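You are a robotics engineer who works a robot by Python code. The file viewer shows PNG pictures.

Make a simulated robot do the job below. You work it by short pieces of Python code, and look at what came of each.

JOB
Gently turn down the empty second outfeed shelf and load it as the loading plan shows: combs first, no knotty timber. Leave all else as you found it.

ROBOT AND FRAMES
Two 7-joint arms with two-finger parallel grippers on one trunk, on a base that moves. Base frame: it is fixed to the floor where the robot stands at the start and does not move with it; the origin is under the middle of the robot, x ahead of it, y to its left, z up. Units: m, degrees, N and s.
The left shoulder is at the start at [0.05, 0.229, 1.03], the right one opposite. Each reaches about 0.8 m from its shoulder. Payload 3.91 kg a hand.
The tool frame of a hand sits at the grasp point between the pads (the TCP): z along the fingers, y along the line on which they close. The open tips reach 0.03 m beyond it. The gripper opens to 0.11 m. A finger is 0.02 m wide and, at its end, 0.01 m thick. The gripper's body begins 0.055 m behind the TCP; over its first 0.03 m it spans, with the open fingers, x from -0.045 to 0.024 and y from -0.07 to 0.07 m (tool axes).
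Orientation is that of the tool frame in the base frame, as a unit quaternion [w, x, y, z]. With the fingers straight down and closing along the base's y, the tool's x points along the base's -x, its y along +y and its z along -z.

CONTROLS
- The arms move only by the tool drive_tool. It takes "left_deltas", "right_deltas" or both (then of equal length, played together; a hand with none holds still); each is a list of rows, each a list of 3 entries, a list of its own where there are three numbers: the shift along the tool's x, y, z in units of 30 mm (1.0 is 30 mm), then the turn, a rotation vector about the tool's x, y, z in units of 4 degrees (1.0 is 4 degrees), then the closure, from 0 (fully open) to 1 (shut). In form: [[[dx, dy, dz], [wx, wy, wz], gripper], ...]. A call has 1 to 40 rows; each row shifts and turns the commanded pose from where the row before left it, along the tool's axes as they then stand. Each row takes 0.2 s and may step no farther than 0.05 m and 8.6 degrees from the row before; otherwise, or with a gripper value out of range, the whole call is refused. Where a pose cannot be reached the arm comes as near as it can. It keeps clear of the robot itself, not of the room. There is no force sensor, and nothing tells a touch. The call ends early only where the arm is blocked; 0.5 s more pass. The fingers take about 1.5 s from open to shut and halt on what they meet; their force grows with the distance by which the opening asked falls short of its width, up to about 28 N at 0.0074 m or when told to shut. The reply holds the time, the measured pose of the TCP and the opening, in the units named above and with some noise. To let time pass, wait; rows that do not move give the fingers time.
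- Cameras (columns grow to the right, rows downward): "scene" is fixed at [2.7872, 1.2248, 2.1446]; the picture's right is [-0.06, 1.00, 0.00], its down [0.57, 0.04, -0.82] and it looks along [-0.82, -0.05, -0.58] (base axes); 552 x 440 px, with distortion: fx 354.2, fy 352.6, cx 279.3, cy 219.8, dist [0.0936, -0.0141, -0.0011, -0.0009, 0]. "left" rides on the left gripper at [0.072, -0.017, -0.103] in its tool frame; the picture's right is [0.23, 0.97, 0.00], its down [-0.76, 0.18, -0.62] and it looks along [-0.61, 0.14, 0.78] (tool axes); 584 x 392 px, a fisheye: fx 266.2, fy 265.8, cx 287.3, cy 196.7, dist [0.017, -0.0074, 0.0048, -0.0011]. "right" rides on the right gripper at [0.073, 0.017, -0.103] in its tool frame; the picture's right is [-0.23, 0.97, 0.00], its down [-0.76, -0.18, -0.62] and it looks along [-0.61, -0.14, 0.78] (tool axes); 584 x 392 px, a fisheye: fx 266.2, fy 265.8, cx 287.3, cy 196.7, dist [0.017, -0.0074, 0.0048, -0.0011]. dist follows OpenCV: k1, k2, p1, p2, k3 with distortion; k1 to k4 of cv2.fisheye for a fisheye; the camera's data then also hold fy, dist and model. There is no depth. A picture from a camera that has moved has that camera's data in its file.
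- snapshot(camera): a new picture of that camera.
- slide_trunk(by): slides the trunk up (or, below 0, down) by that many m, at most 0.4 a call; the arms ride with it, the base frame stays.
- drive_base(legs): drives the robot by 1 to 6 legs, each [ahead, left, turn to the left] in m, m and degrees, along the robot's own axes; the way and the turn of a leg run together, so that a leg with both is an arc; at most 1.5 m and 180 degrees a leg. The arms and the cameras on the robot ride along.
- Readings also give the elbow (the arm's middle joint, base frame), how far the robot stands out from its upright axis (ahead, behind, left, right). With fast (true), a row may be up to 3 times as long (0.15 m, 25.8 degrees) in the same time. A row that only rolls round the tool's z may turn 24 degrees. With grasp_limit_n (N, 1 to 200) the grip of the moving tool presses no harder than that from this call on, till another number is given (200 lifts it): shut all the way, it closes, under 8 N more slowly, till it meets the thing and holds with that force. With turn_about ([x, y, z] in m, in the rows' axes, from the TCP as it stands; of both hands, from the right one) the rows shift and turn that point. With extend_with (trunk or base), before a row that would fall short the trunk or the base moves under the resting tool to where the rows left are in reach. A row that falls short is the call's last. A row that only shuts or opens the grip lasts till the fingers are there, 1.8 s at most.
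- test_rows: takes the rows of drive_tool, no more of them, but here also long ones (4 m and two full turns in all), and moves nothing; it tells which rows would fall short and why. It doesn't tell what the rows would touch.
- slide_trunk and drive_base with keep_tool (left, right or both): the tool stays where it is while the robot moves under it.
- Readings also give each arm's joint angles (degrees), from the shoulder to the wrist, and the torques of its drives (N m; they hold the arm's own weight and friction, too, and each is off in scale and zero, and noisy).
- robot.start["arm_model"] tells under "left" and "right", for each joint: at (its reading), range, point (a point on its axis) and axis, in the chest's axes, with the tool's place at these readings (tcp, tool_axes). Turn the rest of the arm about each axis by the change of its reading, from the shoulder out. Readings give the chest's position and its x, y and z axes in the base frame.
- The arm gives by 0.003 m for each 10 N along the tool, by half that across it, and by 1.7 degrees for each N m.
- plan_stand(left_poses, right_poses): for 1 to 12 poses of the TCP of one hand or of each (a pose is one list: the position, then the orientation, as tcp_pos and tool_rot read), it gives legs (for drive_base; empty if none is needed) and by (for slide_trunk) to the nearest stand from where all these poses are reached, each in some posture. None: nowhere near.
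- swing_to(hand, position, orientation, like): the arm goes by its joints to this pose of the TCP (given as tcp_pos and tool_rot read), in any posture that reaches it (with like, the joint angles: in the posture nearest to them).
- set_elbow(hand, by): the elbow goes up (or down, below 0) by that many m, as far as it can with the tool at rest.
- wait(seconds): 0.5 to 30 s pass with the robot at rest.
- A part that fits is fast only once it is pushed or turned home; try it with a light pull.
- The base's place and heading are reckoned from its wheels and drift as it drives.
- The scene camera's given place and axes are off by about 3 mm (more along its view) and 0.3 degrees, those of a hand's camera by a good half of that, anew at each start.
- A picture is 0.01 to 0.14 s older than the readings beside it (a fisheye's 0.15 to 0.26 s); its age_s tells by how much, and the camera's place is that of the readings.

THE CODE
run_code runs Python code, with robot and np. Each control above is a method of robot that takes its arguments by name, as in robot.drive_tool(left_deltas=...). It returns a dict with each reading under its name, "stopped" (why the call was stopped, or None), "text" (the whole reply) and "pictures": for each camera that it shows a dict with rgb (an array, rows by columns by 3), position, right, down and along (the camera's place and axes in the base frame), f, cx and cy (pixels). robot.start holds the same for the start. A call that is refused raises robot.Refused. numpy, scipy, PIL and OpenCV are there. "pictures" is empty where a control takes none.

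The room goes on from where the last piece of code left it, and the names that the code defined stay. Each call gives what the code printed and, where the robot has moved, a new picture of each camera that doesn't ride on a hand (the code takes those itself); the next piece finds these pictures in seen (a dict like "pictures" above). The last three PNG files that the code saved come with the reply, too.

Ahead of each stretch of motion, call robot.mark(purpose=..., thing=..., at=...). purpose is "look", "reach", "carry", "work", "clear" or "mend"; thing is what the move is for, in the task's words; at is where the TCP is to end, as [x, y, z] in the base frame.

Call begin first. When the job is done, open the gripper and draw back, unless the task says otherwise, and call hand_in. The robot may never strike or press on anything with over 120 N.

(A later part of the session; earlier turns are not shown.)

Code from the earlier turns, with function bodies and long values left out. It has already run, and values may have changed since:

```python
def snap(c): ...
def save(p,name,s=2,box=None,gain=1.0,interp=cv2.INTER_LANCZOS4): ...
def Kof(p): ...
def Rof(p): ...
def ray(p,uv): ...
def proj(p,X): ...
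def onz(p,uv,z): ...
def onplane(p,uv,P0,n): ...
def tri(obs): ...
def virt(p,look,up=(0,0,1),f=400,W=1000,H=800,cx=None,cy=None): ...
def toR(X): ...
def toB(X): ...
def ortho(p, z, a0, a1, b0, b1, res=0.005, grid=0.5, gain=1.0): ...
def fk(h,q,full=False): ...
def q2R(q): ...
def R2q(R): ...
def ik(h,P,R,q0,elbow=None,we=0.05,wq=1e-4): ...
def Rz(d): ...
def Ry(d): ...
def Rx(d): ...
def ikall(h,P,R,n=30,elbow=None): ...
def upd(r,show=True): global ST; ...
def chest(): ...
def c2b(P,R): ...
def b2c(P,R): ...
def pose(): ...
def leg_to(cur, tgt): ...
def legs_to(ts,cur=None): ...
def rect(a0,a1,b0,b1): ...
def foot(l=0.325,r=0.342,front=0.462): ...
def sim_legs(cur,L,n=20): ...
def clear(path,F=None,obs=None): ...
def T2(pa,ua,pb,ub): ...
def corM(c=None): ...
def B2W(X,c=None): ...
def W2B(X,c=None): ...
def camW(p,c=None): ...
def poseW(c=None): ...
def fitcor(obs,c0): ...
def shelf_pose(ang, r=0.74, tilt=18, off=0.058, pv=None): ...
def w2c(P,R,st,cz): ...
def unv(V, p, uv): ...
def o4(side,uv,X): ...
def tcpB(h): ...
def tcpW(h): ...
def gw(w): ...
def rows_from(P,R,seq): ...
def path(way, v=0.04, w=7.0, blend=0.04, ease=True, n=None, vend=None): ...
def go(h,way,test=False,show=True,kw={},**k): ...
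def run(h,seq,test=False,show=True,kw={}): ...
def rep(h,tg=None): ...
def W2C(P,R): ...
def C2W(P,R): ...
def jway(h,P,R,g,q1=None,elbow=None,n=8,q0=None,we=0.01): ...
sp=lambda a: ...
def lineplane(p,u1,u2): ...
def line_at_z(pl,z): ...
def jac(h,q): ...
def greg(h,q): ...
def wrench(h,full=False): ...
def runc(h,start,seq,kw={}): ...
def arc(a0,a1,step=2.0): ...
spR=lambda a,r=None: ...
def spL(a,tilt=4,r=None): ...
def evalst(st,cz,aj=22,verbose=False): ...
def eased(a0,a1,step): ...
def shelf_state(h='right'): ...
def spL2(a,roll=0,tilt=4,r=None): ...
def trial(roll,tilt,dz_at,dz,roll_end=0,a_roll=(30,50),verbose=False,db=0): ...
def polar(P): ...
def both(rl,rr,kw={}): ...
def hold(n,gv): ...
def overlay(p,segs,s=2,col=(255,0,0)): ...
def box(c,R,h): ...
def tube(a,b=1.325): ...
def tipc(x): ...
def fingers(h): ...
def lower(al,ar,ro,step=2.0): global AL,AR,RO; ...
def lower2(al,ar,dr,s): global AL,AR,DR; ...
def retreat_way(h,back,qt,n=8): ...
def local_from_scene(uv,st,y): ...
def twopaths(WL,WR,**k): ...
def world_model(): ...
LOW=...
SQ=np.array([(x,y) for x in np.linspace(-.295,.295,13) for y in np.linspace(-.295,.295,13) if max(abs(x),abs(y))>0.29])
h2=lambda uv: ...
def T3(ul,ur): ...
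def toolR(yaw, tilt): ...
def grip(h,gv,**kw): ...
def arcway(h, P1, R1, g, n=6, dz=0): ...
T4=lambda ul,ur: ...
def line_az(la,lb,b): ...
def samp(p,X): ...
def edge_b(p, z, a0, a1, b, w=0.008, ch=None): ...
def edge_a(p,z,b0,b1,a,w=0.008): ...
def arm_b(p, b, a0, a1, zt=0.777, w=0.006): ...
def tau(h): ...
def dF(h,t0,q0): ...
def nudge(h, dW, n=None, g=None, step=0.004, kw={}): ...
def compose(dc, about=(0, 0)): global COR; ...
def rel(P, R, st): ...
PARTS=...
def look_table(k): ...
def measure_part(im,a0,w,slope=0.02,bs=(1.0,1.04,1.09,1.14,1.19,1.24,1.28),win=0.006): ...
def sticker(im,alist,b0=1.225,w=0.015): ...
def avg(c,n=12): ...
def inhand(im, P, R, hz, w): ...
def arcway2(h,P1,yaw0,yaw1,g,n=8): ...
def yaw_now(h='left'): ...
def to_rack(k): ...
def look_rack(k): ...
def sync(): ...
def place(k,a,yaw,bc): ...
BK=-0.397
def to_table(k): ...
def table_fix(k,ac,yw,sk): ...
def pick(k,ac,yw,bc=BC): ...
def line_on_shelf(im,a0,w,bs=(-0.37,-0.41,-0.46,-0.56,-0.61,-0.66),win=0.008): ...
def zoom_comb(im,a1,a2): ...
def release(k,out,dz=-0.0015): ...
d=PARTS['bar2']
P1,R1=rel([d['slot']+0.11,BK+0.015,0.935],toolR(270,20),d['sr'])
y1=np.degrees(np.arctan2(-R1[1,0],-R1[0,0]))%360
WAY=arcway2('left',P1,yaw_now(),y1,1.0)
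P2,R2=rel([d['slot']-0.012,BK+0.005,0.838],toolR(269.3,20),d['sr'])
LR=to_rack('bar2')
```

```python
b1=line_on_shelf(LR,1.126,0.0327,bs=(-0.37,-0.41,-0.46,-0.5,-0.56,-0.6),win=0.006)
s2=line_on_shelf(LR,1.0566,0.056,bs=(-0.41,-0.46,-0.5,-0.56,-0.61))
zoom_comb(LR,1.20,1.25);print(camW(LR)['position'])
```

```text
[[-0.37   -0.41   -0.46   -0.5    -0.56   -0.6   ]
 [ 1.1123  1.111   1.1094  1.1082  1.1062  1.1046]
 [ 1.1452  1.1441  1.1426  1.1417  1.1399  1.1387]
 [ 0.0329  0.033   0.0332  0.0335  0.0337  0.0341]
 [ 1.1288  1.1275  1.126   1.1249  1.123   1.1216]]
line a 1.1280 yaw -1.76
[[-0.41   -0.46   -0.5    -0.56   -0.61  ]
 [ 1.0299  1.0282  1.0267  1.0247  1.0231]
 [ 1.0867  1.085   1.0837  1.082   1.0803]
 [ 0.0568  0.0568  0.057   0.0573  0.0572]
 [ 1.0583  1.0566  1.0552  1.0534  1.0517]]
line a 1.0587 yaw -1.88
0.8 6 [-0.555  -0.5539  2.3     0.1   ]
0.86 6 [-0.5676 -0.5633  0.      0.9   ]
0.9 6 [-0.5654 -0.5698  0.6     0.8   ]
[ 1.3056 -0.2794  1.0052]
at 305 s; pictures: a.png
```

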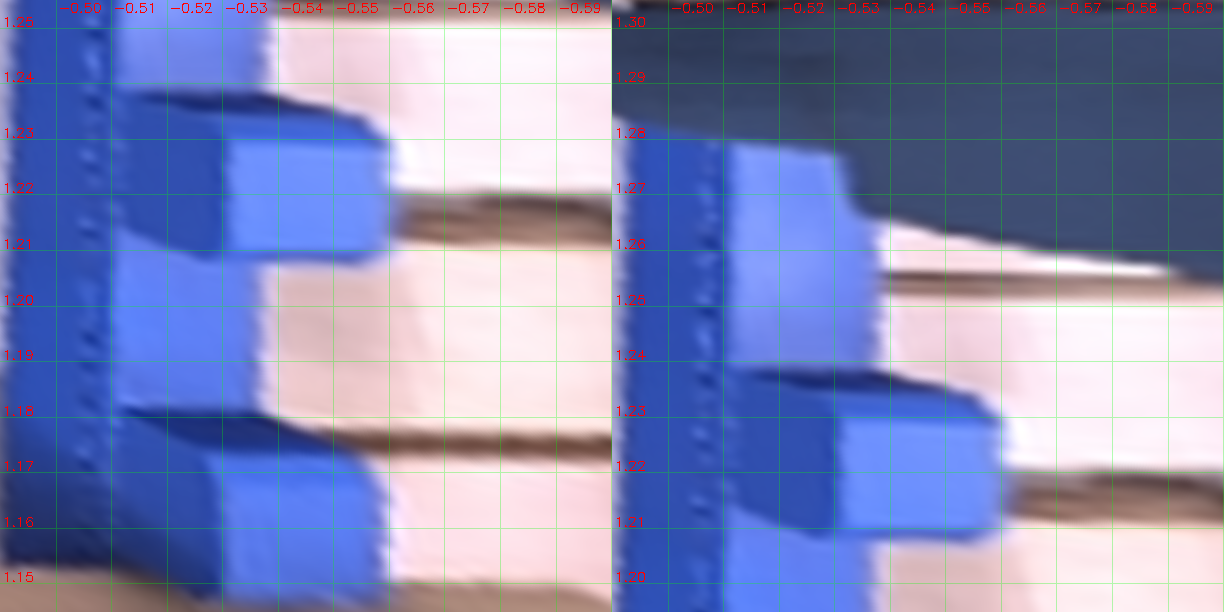

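```python
sync();place('bar2',1.1927,-1.7,-0.374)
```

```text
sync mm [ 0.8 -0.1 -1.1] deg [-0.04  0.04 -0.09]
t 307.8 stop None left [ 1.1916 -0.3697  0.8728] w 0.0327 err mm [-1.1 -0.5  0.2] deg 0.35 
   q [ 16.7  92.6 -68.1  52.1 105.5 -56.8 105.1] tau [ 3.38 17.65  3.71 -3.73 -0.47 -0.15 -0.04] elb [ 1.4446 -0.3002  1.2168] cz 1.2197
   sync mm [ 0.6 -0.6  0.1] deg [-0.06  0.01 -0.15]
t 309.3 stop None left [ 1.1921 -0.3687  0.8439] w 0.0327 err mm [-0.6  0.4  0.3] deg 0.19 
   q [ 16.3  88.2 -68.2  47.9 104.8 -55.3 104.1] tau [ 3.62 17.53  3.44 -3.38 -0.58  0.06  0.04] elb [ 1.4449 -0.2946  1.1934] cz 1.2197
   F [-2.9 -1.4 -0.5] M [ 0.35 -0.77  0.19]
   sync mm [1.3 1.1 1.1] deg [-0.08 -0.07 -0.15]
at 309 s; pictures: scene, a.png
```

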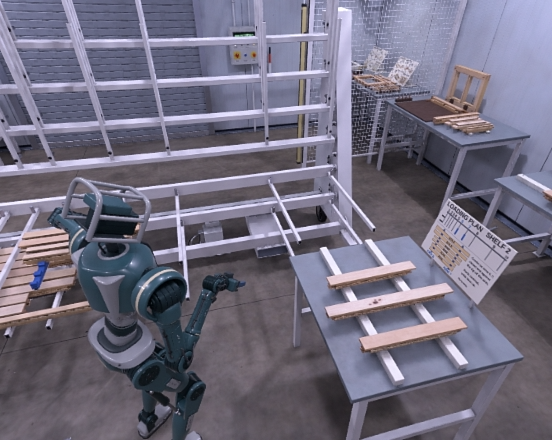

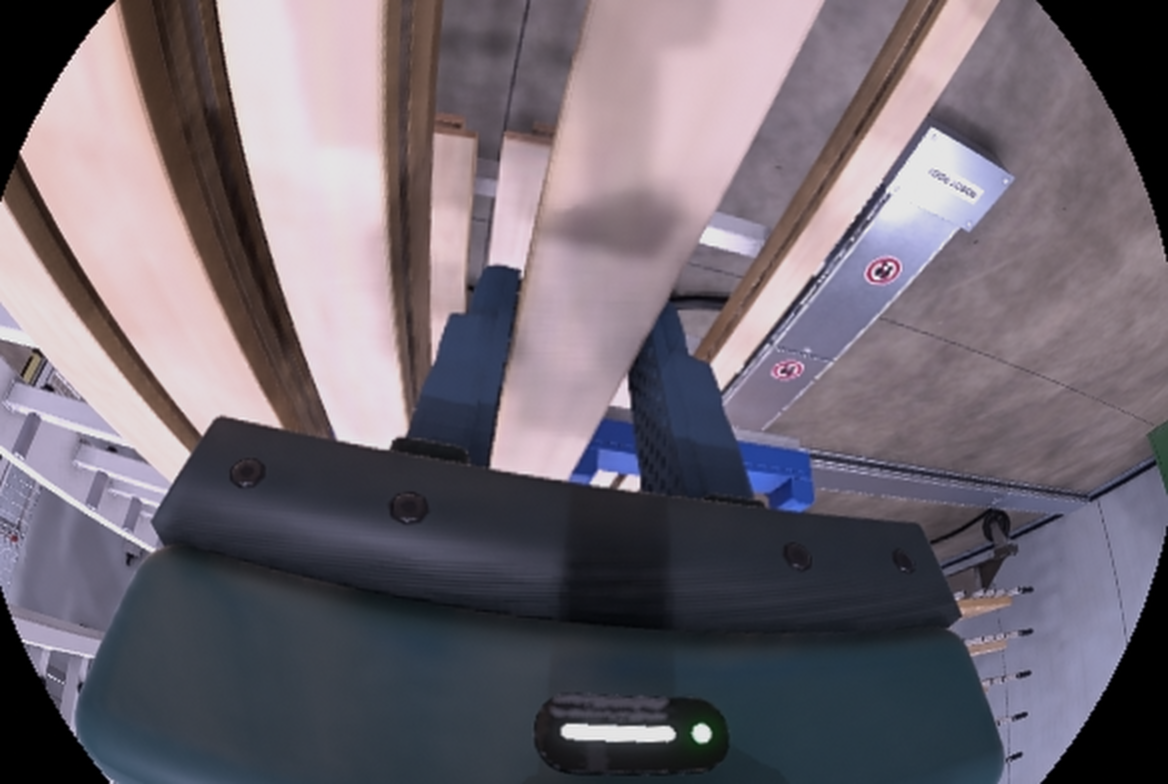

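```python
d=PARTS['bar2'];print(d['hz'])
release('bar2',[1.1927+0.05,-0.22,0.96],dz=-0.003)
im=d['im3']
line_on_shelf(im,1.192,0.0325,bs=(-0.2,-0.24,-0.28,-0.4,-0.46,-0.53),win=0.008)
line_on_shelf(im,1.130,0.0325,bs=(-0.2,-0.24,-0.28),win=0.008)
```

```text
0.010636259111752588
t 309.8 stop None left [ 1.1922 -0.3691  0.8438] w 0.0327  
   q [ 16.3  87.8 -68.1  47.3 104.7 -55.3 103.9] tau [ 3.23 14.87  3.07 -3.2  -0.43  0.05  0.05] elb [ 1.4411 -0.2935  1.1909] cz 1.2207
   F [4.8 0.1 7. ] M [ 0.41  0.64 -0.33]
t 310.7 stop None left [ 1.1924 -0.3696  0.8426] w 0.0419  
   q [ 16.3  87.5 -68.1  47.1 104.5 -55.3 104. ] tau [ 2.87 15.79  3.06 -2.63 -0.3   0.    0.01] elb [ 1.4464 -0.2941  1.1941] cz 1.2206
   sync mm [ 0.8  0.1 -1. ] deg [-0.07  0.   -0.1 ]
   left at [ 1.1932 -0.3695  0.8416]
t 313.5 stop None left [ 1.2413 -0.2191  0.9597] w 0.0597 err mm [-1.4  0.9 -0.3] deg 0.32 
   q [ 18.6 106.6 -52.7  90.9  89.1 -67.9 125.1] tau [ 3.41 12.44  5.28 -1.37 -0.35 -0.03  0.05] elb [ 1.4621 -0.3137  1.2953] cz 1.2206
[ 1.2521 -0.1148  1.0325]
[[-0.2    -0.24   -0.28   -0.4    -0.46   -0.53  ]
 [ 1.1816  1.1801  1.179   1.1753  1.1723  1.1709]
 [ 1.2141  1.2126  1.2114  1.2114  1.2048  1.2026]
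 [ 0.0325  0.0325  0.0324  0.0362  0.0324  0.0317]
 [ 1.1978  1.1964  1.1952  1.1933  1.1885  1.1867]]
line a 1.1911 yaw -1.97
[[-0.2    -0.24   -0.28  ]
 [ 1.1171  1.1159  1.1149]
 [ 1.1498  1.1485  1.1474]
 [ 0.0327  0.0326  0.0325]
 [ 1.1335  1.1322  1.1311]]
line a 1.1277 yaw -1.67
at 314 s; pictures: scene, a.png, b.png
```

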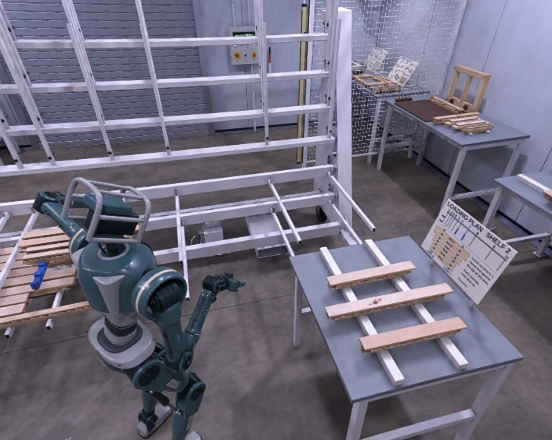

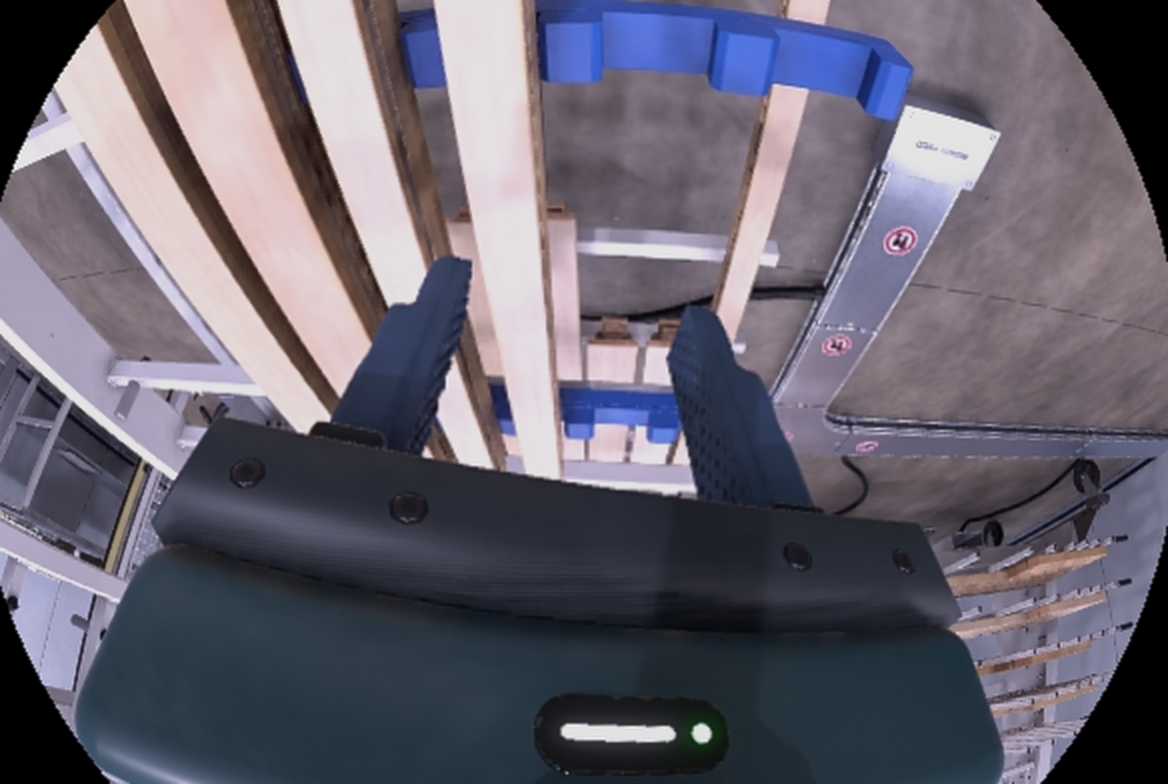

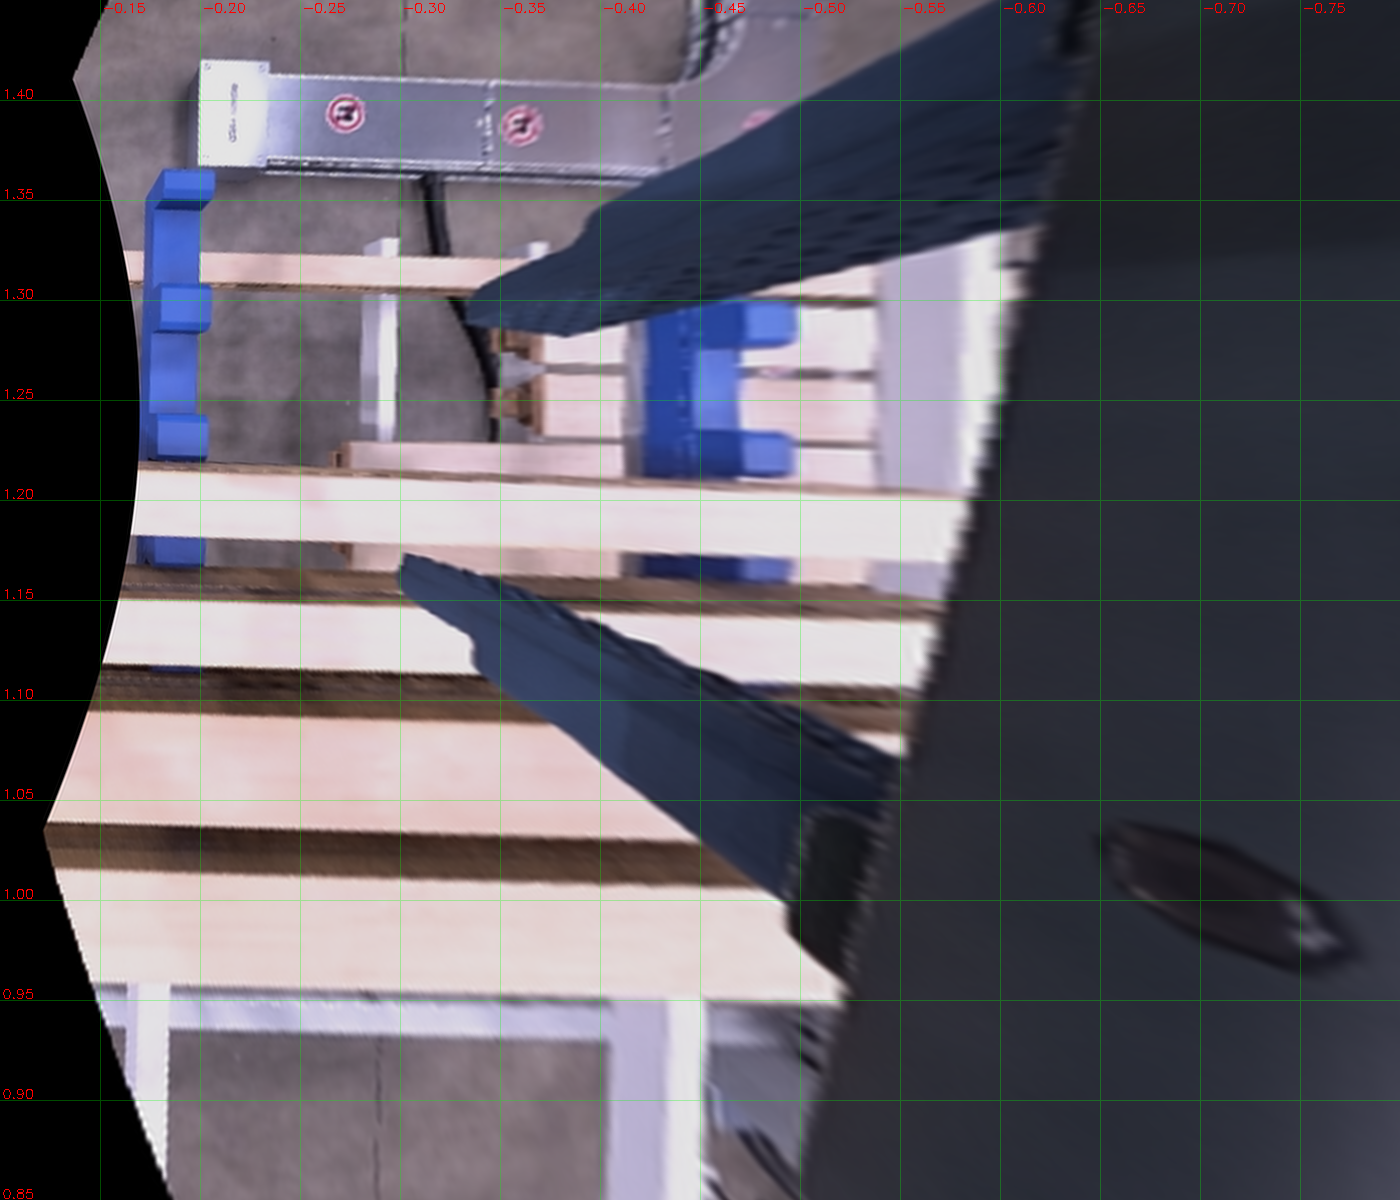

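```python
L=legs_to([PARTS['rail1']['st']],poseW());c=clear(sim_legs(poseW(),L),SQ,{'l3':LOW['l3'],'l4':LOW['l4'],'rail':(1.84,2.08,-2.5,-0.495)});print(c)
if min(c.values())>0.02: LT=to_table('rail1')
```

```text
{'l3': 0.045, 'l4': 0.132, 'rail': 0.039}
22 rows: every row is in reach
t 318.5 stop None left [1.4318 0.4041 0.9845] w 0.0819 err mm [-0.4 -0.6 -1.8] deg 0.48 
   q [ 66.9  17.2 -54.3  61.4  46.2 -85.4  30.4] tau [17.02  0.23  5.38  4.1  -0.22  0.4   0.06] elb [1.4833 0.059  1.1101] cz 1.2178
[[  0.382  -0.258 -32.061]] {'l3': 0.045, 'l4': 0.132, 'rail': 0.038}
None (2.0494125207956584, 0.38709119619928367, 91.05704080020739)
t 321.4 stop None left [1.8852 1.0342 0.986 ] w 0.0819  
   q [ 66.7  17.4 -54.2  62.   46.1 -85.2  30.7] tau [16.89  0.21  5.26  4.03 -0.17  0.45  0.01] elb [1.7381 0.7117 1.1127] cz 1.22
   sync mm [-1.3 -0.7 -0.7] deg [ 0.12 -0.04 -0.21]
[1.8987 0.9303 1.0577]
at 321 s; pictures: scene, b.png
```

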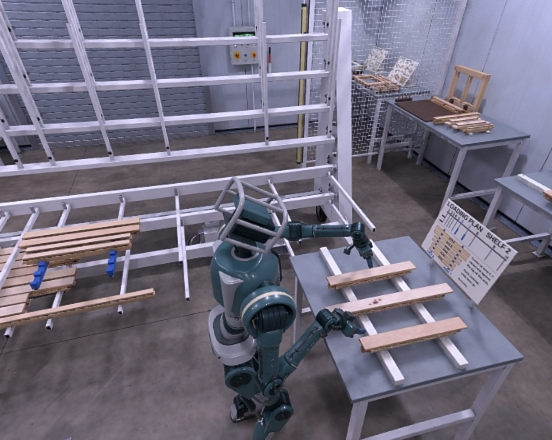

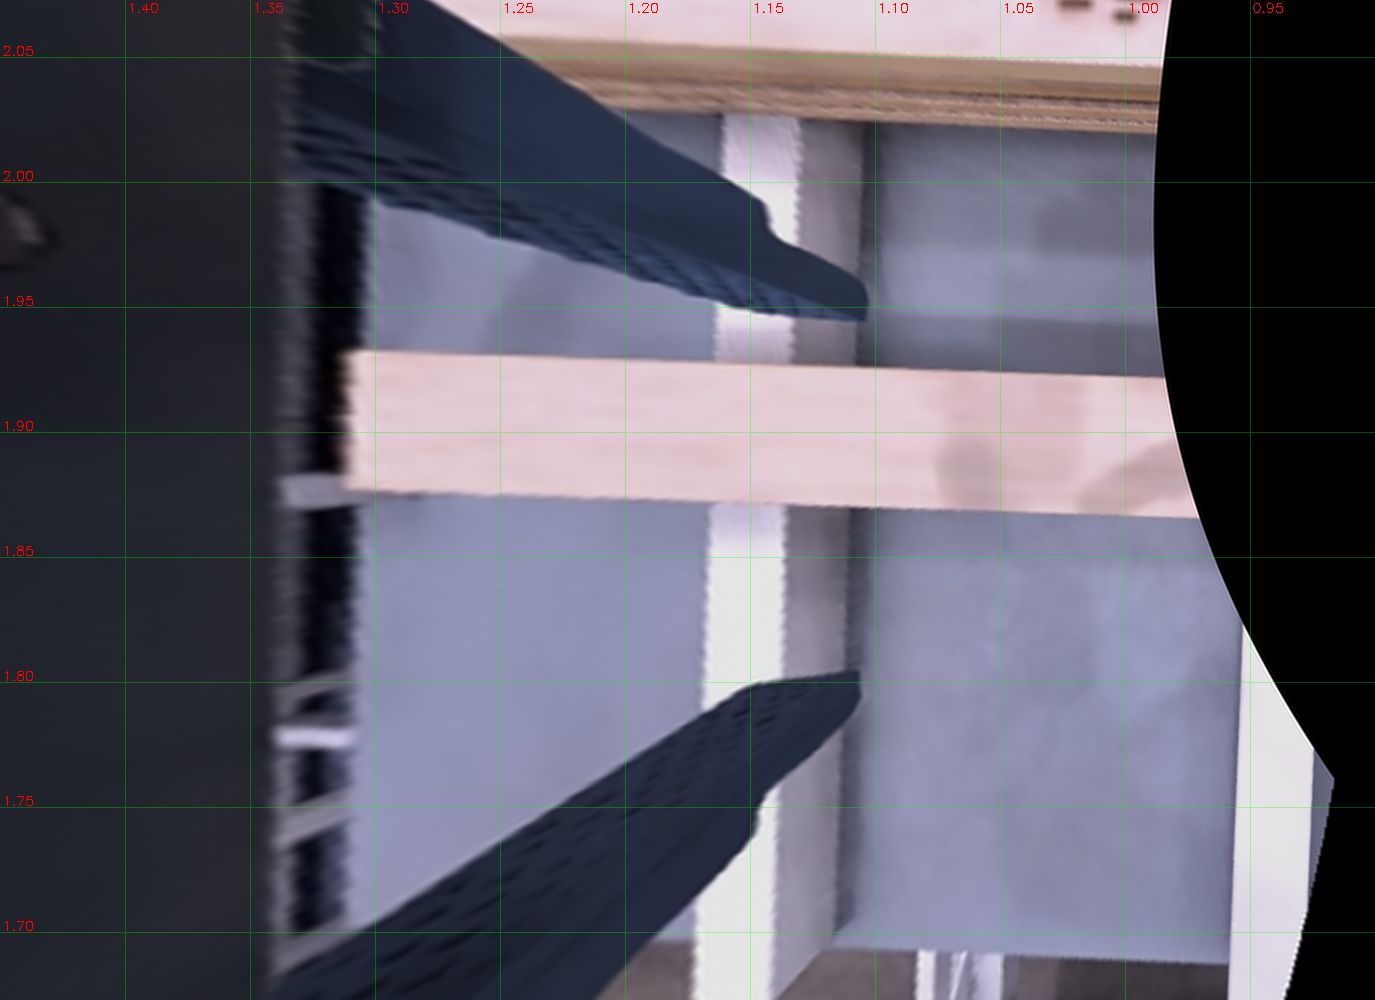

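```python
ac,yw=measure_part(LT,1.897,0.056,0.033)
alist=[1.76,1.79,1.83,1.86,1.94,2.0]
sk=sticker(LT,alist,1.232);print(sk)
```

```text
width [0.0555 0.0554 0.0557 0.0548 0.0553 0.0557 0.0553] res [-0.      0.     -0.0001  0.0001  0.0001  0.0001 -0.0002] a 1.8972 yaw 88.08
[array([1.2307, 7.6539]), array([1.2364, 9.4347]), array([1.2352, 8.5207]), array([1.234 , 4.9699]), array([1.2316, 3.6804]), array([1.2289, 0.2836])]
at 321 s; pictures: none, as the robot has not moved
```

```python
ac,yw,bc=table_fix('rail1',ac,yw,[(a,s[0]) for a,s in zip(alist,sk) if 1.78<a<1.95]);print(ac,yw,bc)
ok=pick('rail1',ac,yw,bc);print(ok)
```

```text
drift 0.0245 0.0108 1.45 (2.042350772636542, 0.3803516352926095, 92.50269381552539)
1.873 89.52593840366879 1.065349
t 323.4 stop None left [1.872  1.0677 0.8971] w 0.0742 err mm [-0.   2.4  0.1] deg 0.15 
   q [ 68.1   3.  -54.6  27.8  44.4 -65.8  18.1] tau [18.46 -0.32  2.7   4.49 -0.19  0.36  0.05] elb [1.8004 0.7124 1.1116] cz 1.2193
t 324.5 stop None left [1.872  1.0677 0.897 ] w 0.0556  
   q [ 68.1   3.  -54.6  27.8  44.3 -65.8  18.2] tau [18.7  -0.91  2.65  4.06 -0.19  0.38 -0.01] elb [1.8004 0.7124 1.1116] cz 1.2193
   sync mm [ 0.3 -0.4  0.8] deg [ 0.17 -0.09  0.09]
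t 326.3 stop None left [1.8727 1.0356 0.9824] w 0.0556 err mm [0.7 0.3 0.4] deg 0.15 
   q [ 67.5  14.3 -54.1  56.9  45.3 -83.2  28.9] tau [20.67 -0.02  6.02  5.03 -0.39  0.63  0.05] elb [1.738  0.7066 1.1128] cz 1.2211
   sync mm [ 0.5 -0.7 -1.4] deg [ 0.02 -0.1  -0.17]
[[-0.07   -0.055  -0.04   -0.025   0.02    0.03  ]
 [-0.0282 -0.0282 -0.0282 -0.0283 -0.0311 -0.0279]
 [ 0.0281  0.0282  0.0283  0.0279  0.0292  0.0305]
 [-0.0001  0.      0.     -0.0002 -0.0009  0.0013]
 [ 0.0563  0.0564  0.0564  0.0562  0.0603  0.0584]] 
cam [ 0.0168 -0.1029  0.9702]
True
at 326 s; pictures: scene, a.png
```

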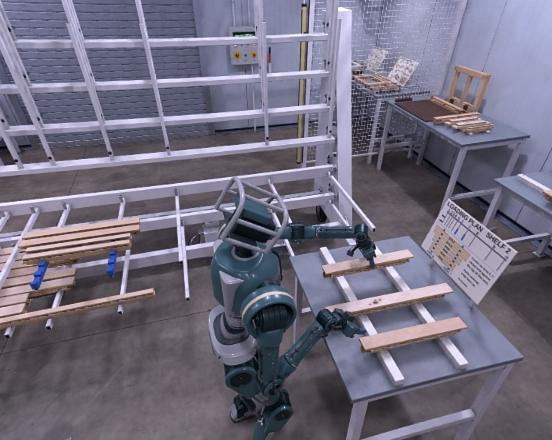

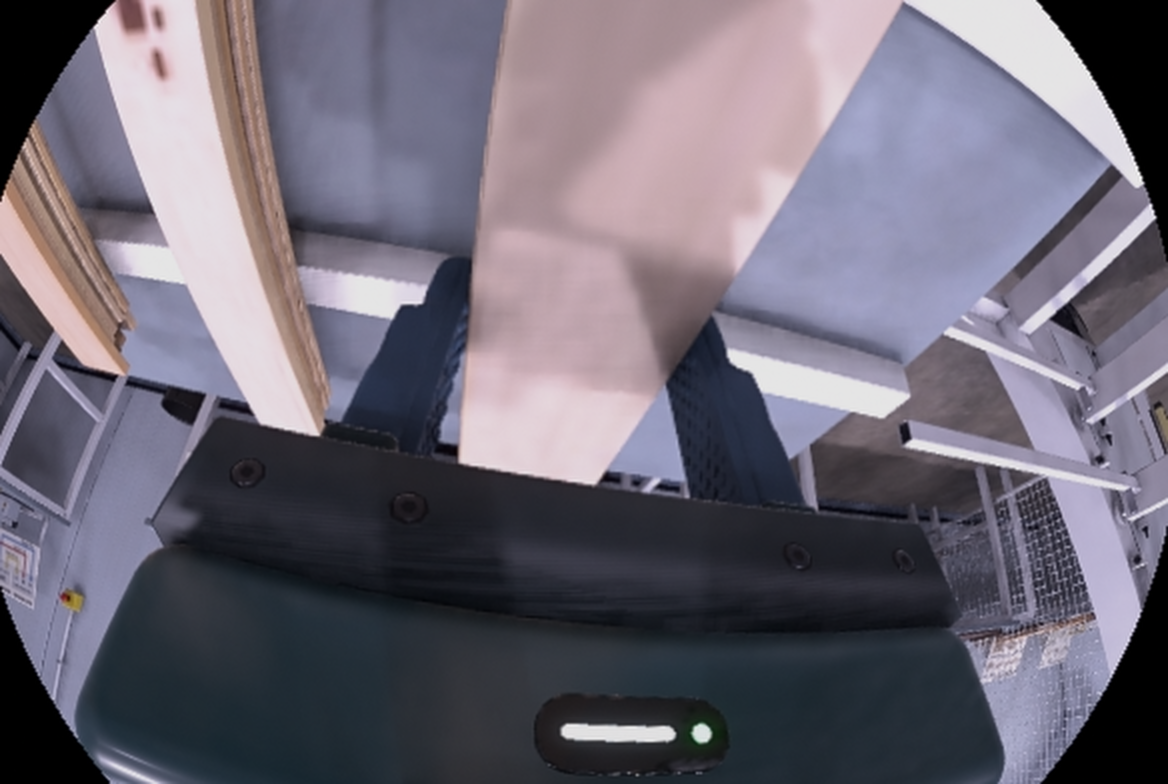

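```python
imr=avg('right',6);save(imr,'a.png',2,gain=0.9)
import os;print([f for f in os.listdir('.') if f.endswith('.png')])
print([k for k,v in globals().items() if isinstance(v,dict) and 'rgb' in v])
```

```text
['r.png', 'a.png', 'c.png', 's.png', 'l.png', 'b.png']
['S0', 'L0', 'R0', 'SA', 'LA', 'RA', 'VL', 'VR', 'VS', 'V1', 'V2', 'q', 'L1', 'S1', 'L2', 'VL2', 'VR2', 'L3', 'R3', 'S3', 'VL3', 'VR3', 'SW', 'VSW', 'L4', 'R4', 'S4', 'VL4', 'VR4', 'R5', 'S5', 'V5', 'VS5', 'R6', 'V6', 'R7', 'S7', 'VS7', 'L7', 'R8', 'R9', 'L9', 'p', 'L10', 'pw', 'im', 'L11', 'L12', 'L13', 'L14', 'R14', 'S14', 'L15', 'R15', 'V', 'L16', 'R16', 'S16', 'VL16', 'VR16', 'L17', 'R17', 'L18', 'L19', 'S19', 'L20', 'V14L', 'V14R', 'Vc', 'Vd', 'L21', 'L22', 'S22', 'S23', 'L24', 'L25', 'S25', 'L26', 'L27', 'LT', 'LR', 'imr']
at 326 s; pictures: a.png
```

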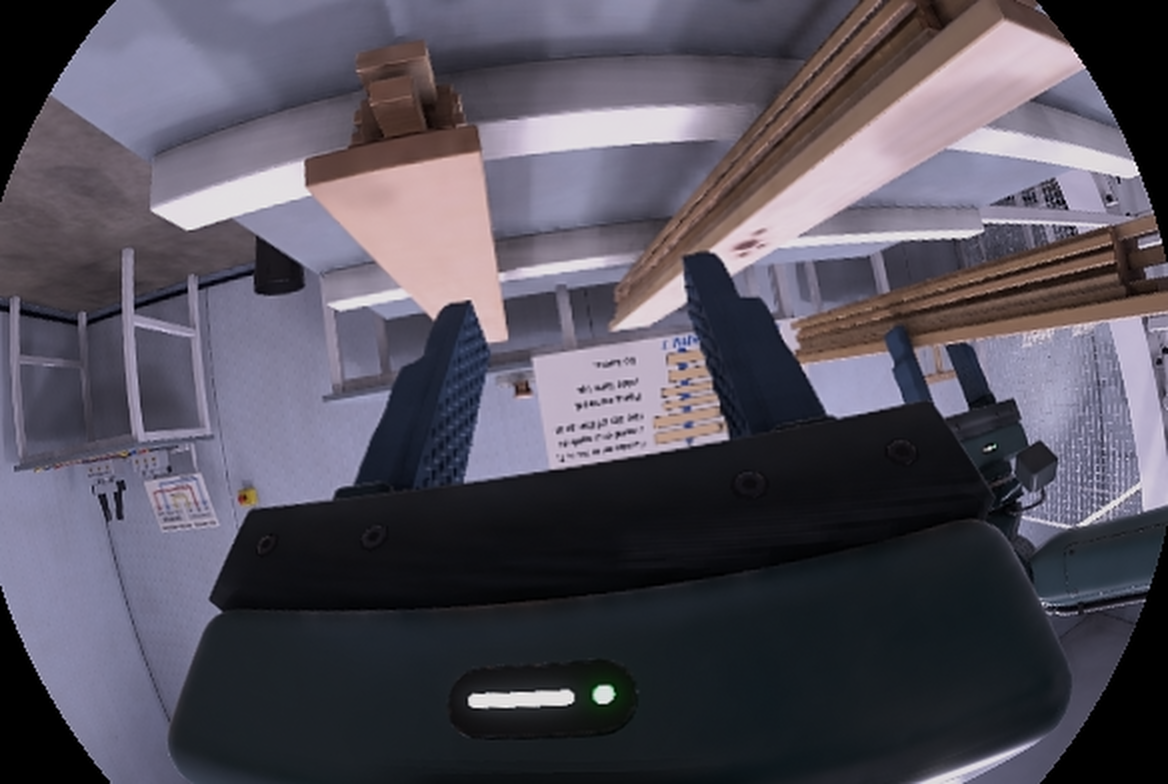

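```python
print(tcpW('right')[0]);LR=to_rack('rail1')
```

```text
[2.1916 0.8119 0.9558]
[[-0.401  0.19  32.514]] {'rail': 0.032}
None (1.9879324551517363, -0.05179170518844306, 124.65132785172442)
25 rows: every row is in reach
t 335.4 stop None left [ 1.3897 -0.3817  0.9337] w 0.0556 err mm [-0.3  0.3 -1.3] deg 0.45 
   q [ 14.5 121.  -82.3  97.6 104.7 -39.3 124.4] tau [-0.2  15.17  3.08 -2.96 -0.46 -0.37  0.02] elb [ 1.5646 -0.3241  1.3566] cz 1.2204
[ 1.3744 -0.2785  1.005 ]
at 335 s; pictures: scene, a.png, b.png
```

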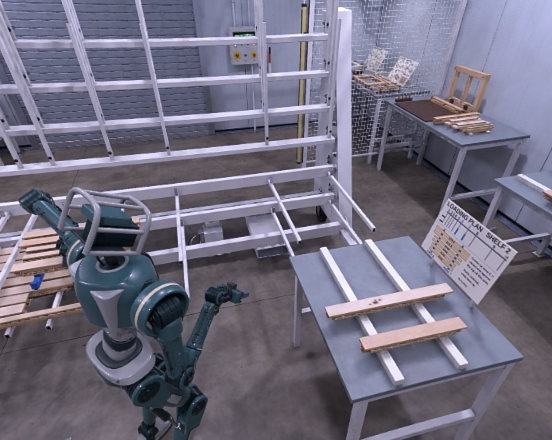

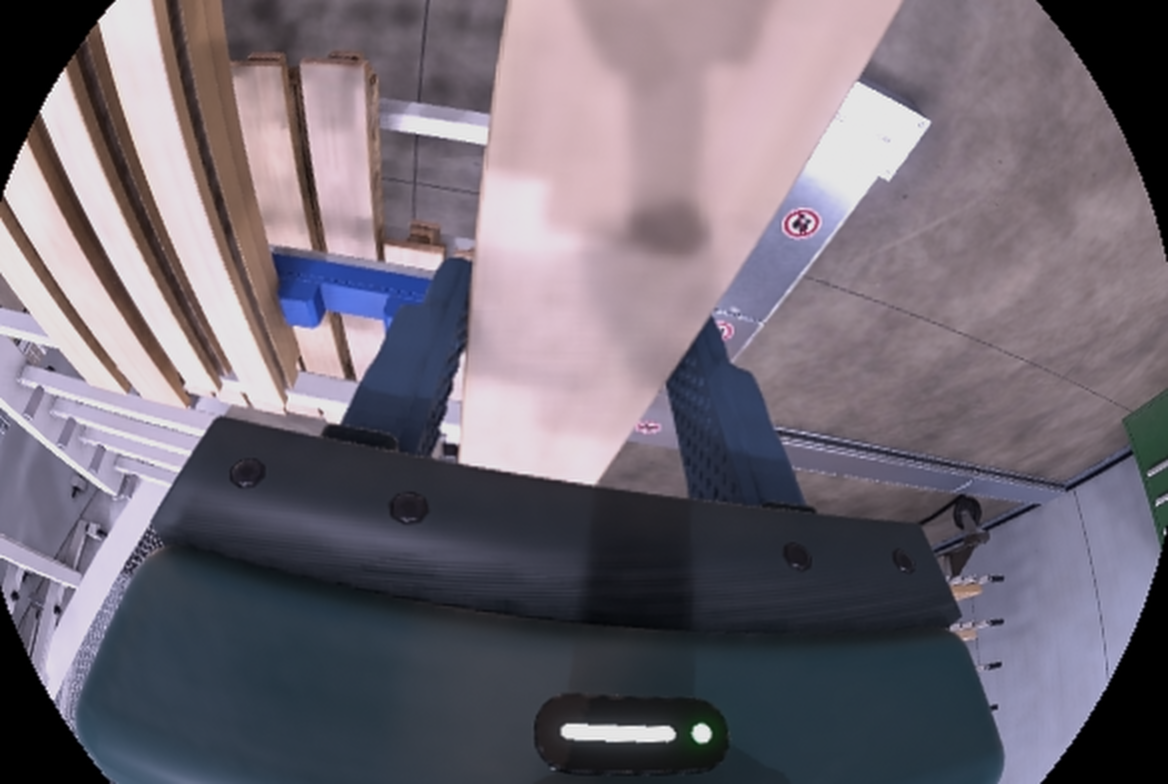

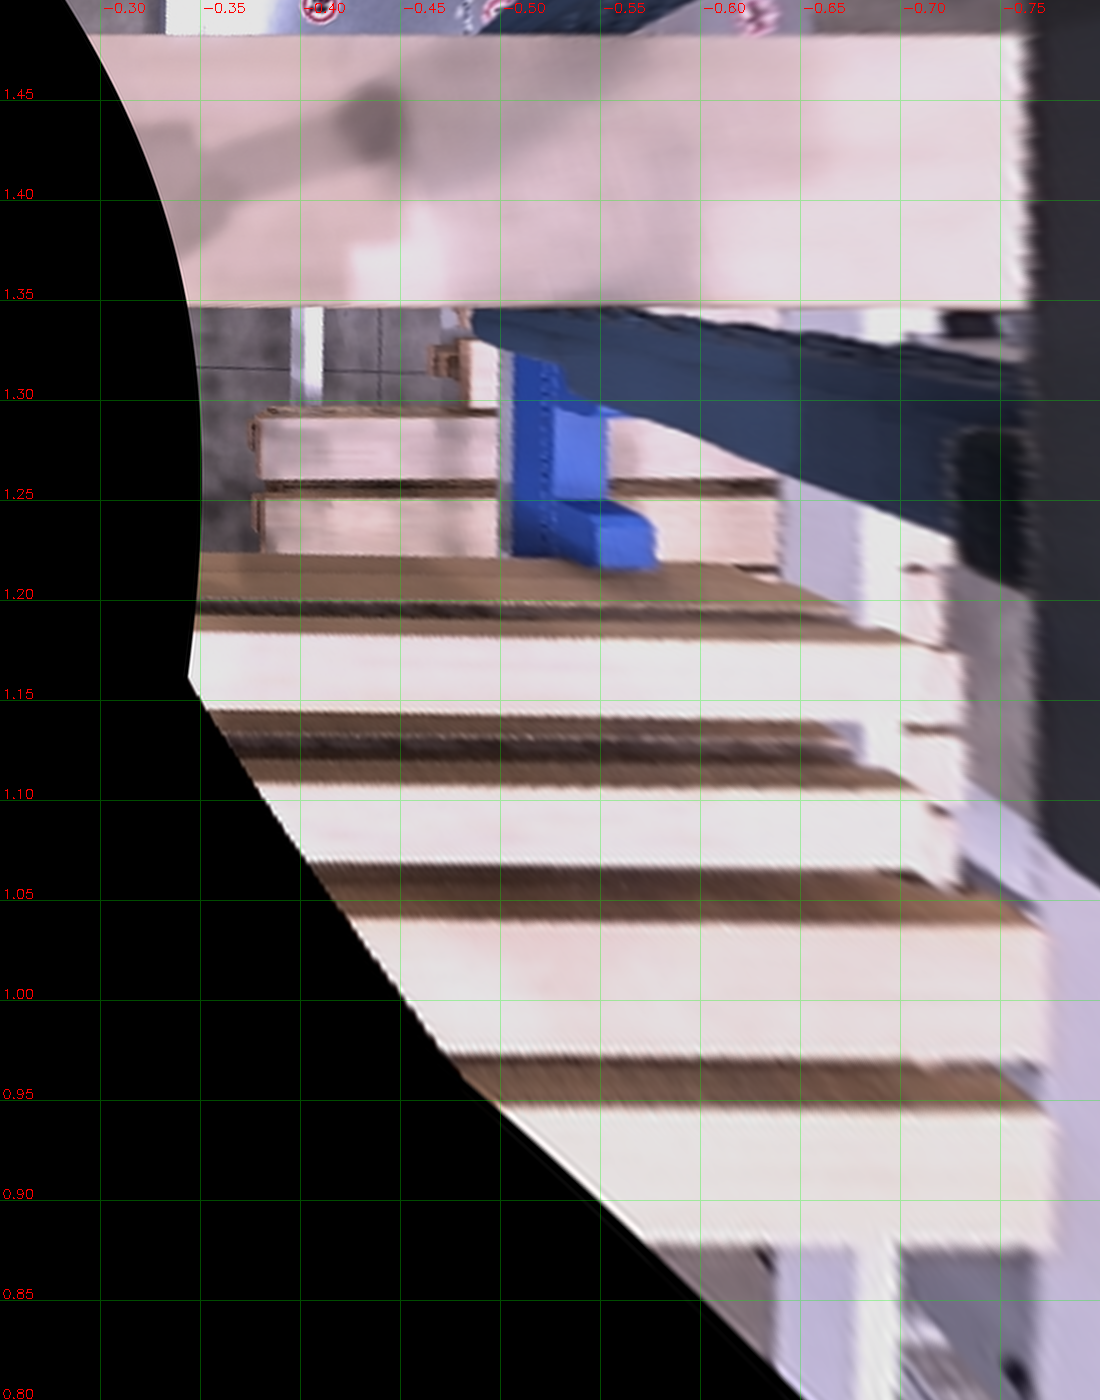

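```python
b2=line_on_shelf(LR,1.1945,0.0327,bs=(-0.37,-0.41,-0.46,-0.5,-0.56,-0.6),win=0.005)
b1=line_on_shelf(LR,1.130,0.0327,bs=(-0.41,-0.46,-0.5,-0.56,-0.61),win=0.005)
zoom_comb(LR,1.26,1.30);print(camW(LR)['position'])
```

```text
[[-0.37   -0.41   -0.46   -0.5    -0.56   -0.6   ]
 [ 1.1792  1.1784  1.1774  1.1768  1.1756  1.1747]
 [ 1.2121  1.2113  1.2104  1.2099  1.2091  1.2083]
 [ 0.0329  0.0329  0.033   0.0331  0.0335  0.0336]
 [ 1.1956  1.1949  1.1939  1.1934  1.1923  1.1915]]
line a 1.1951 yaw -1.01
[[-0.41   -0.46   -0.5    -0.56   -0.61  ]
 [ 1.1144  1.1139  1.1131  1.1124  1.1116]
 [ 1.1478  1.1471  1.1466  1.1463  1.1455]
 [ 0.0333  0.0333  0.0334  0.0339  0.0339]
 [ 1.1311  1.1305  1.1298  1.1293  1.1285]]
line a 1.1313 yaw -0.72
0.8 6 [nan nan  0.  0.]
0.86 6 [-0.564  -0.5732  3.7     1.4   ]
0.9 6 [-0.5718 -0.5691  0.8     0.1   ]
[ 1.3744 -0.2785  1.005 ]
at 335 s; pictures: a.png
```

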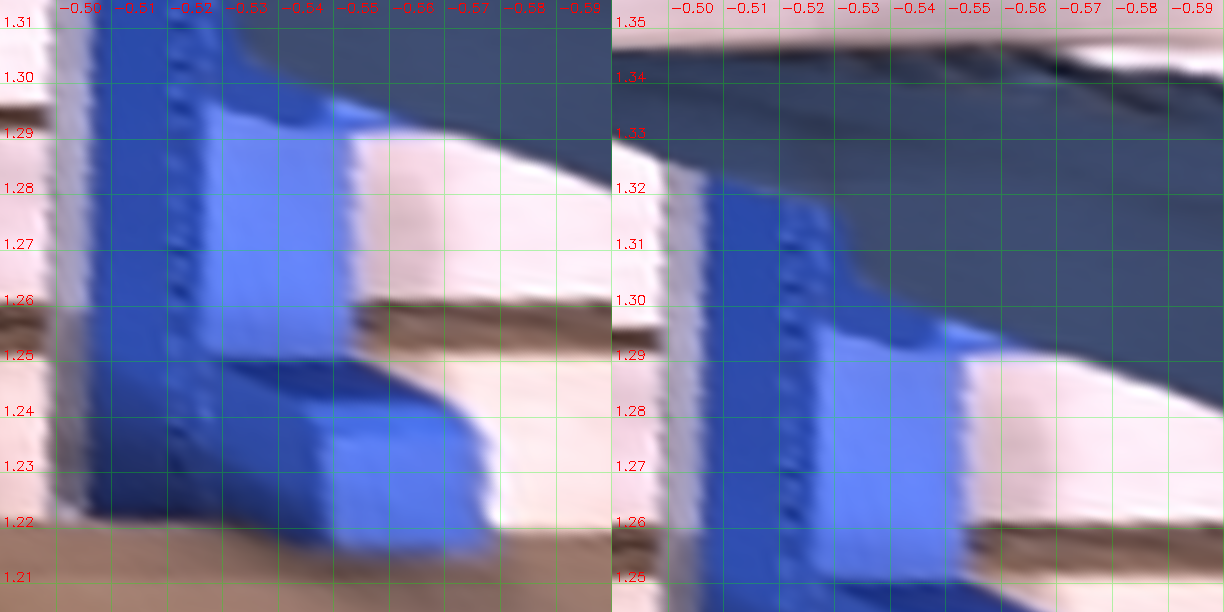

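```python
sync();place('rail1',1.2665,-0.85,-0.391)
```

```text
sync mm [ 1.4  0.  -0.7] deg [ 0.04 -0.08  0.06]
t 337.7 stop None left [ 1.2663 -0.3896  0.8722] w 0.0556 err mm [-0.2 -1.6 -0.6] deg 0.47 
   q [ 17.1  93.8 -71.2  53.4 108.  -55.1 104.8] tau [ 2.53 18.16  3.39 -3.63 -0.48 -0.06  0.02] elb [ 1.516  -0.3117  1.2241] cz 1.2204
   sync mm [ 0.1 -0.6 -0.5] deg [-0.14  0.06 -0.11]
t 339.2 stop None left [ 1.2669 -0.387   0.8446] w 0.0556 err mm [0.4 0.9 0.8] deg 0.12 
   q [ 16.7  89.5 -71.3  49.8 106.9 -53.7 104.5] tau [ 2.97 17.3   3.43 -3.47 -0.56 -0.03  0.03] elb [ 1.5076 -0.3078  1.2015] cz 1.2204
   F [ 3.7 -1.1  2.1] M [ 0.43  0.61 -0.23]
   sync mm [0.3 1.1 0.7] deg [ 0.11 -0.07 -0.15]
at 339 s; pictures: scene, a.png
```

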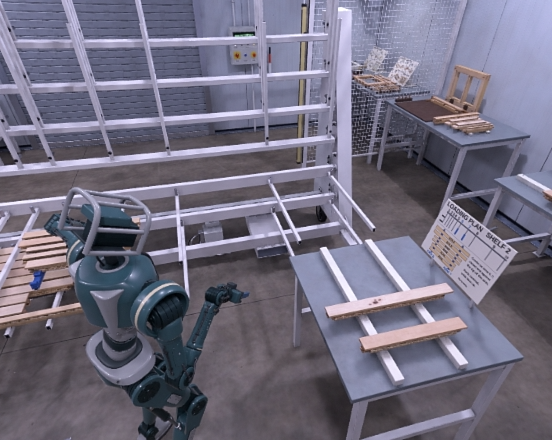

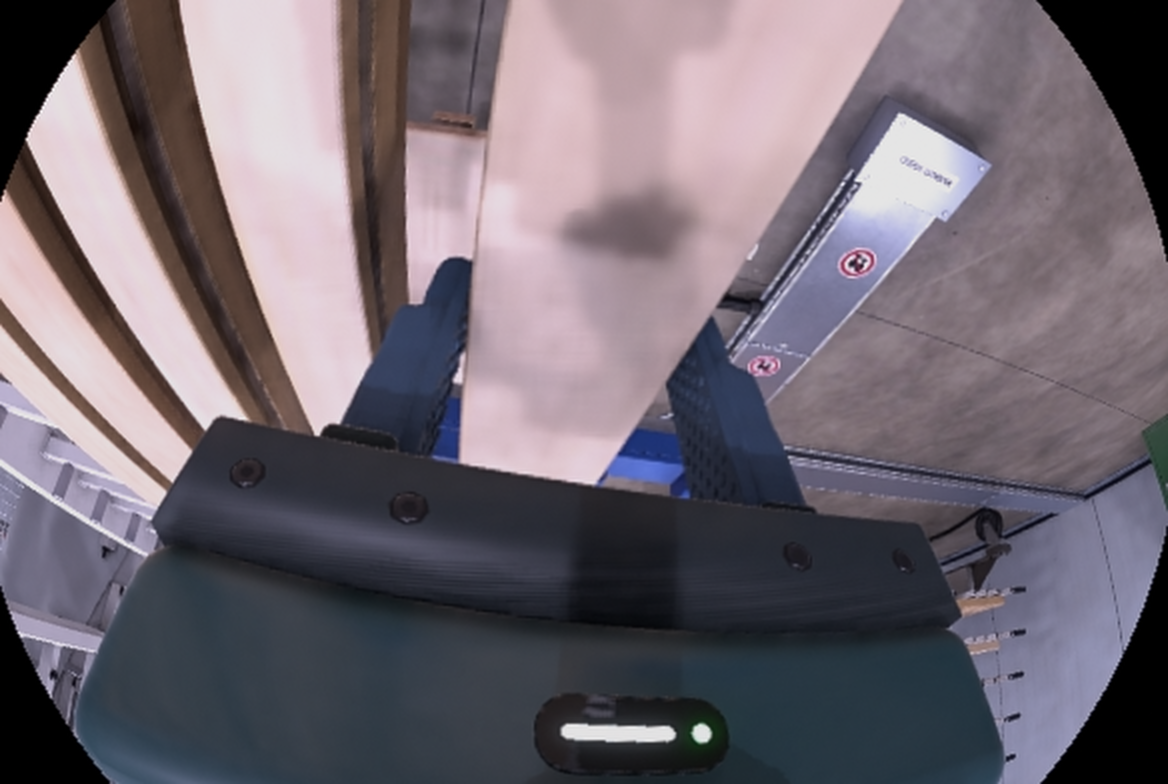

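```python
d=PARTS['rail1'];print(d['hz'])
release('rail1',[1.2665+0.05,-0.235,0.96],dz=-0.003)
im=d['im3']
line_on_shelf(im,1.266,0.056,bs=(-0.21,-0.25,-0.29,-0.46,-0.53),win=0.006)
line_on_shelf(im,1.196,0.0325,bs=(-0.21,-0.25,-0.29),win=0.006)
```

```text
0.010815001908902833
t 339.6 stop None left [ 1.268  -0.3864  0.8437] w 0.0556  
   q [ 16.7  89.3 -71.3  49.7 106.7 -53.6 104.7] tau [ 2.56 14.73  3.25 -3.17 -0.27  0.31  0.02] elb [ 1.5112 -0.3073  1.2031] cz 1.2205
   F [8.6 1.1 9.2] M [ 0.05  1.25 -0.46]
t 340.6 stop None left [ 1.2673 -0.3873  0.8415] w 0.0647  
   q [ 16.6  89.  -71.3  49.4 106.8 -53.4 104.6] tau [ 2.64 14.8   2.9  -2.9  -0.35  0.    0.06] elb [ 1.5109 -0.3067  1.2009] cz 1.2203
   sync mm [0.1 1.  1.5] deg [ 0.02  0.06 -0.12]
   left at [ 1.2674 -0.3862  0.843 ]
t 342.9 stop None left [ 1.3167 -0.2352  0.9606] w 0.0601 err mm [ 0.2 -0.2  0.6] deg 0.21 
   q [ 18.  108.7 -54.4  93.7  89.5 -65.5 126.2] tau [ 3.98 12.31  5.12 -1.6  -0.24  0.01 -0.01] elb [ 1.5344 -0.3238  1.3017] cz 1.2204
[ 1.3268 -0.1317  1.0329]
[[-0.21   -0.25   -0.29   -0.46   -0.53  ]
 [ 1.2414  1.2408  1.2402  1.2372  1.2368]
 [ 1.2986  1.2966  1.2965  1.2943  1.292 ]
 [ 0.0571  0.0558  0.0563  0.0571  0.0552]
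 [ 1.27    1.2687  1.2684  1.2657  1.2644]]
line a 1.2667 yaw -0.92
[[-0.21   -0.25   -0.29  ]
 [ 1.1809  1.1802  1.1794]
 [ 1.2137  1.2129  1.2123]
 [ 0.0329  0.0327  0.0329]
 [ 1.1973  1.1965  1.1959]]
line a 1.1939 yaw -1.03
at 343 s; pictures: scene, a.png, b.png
```

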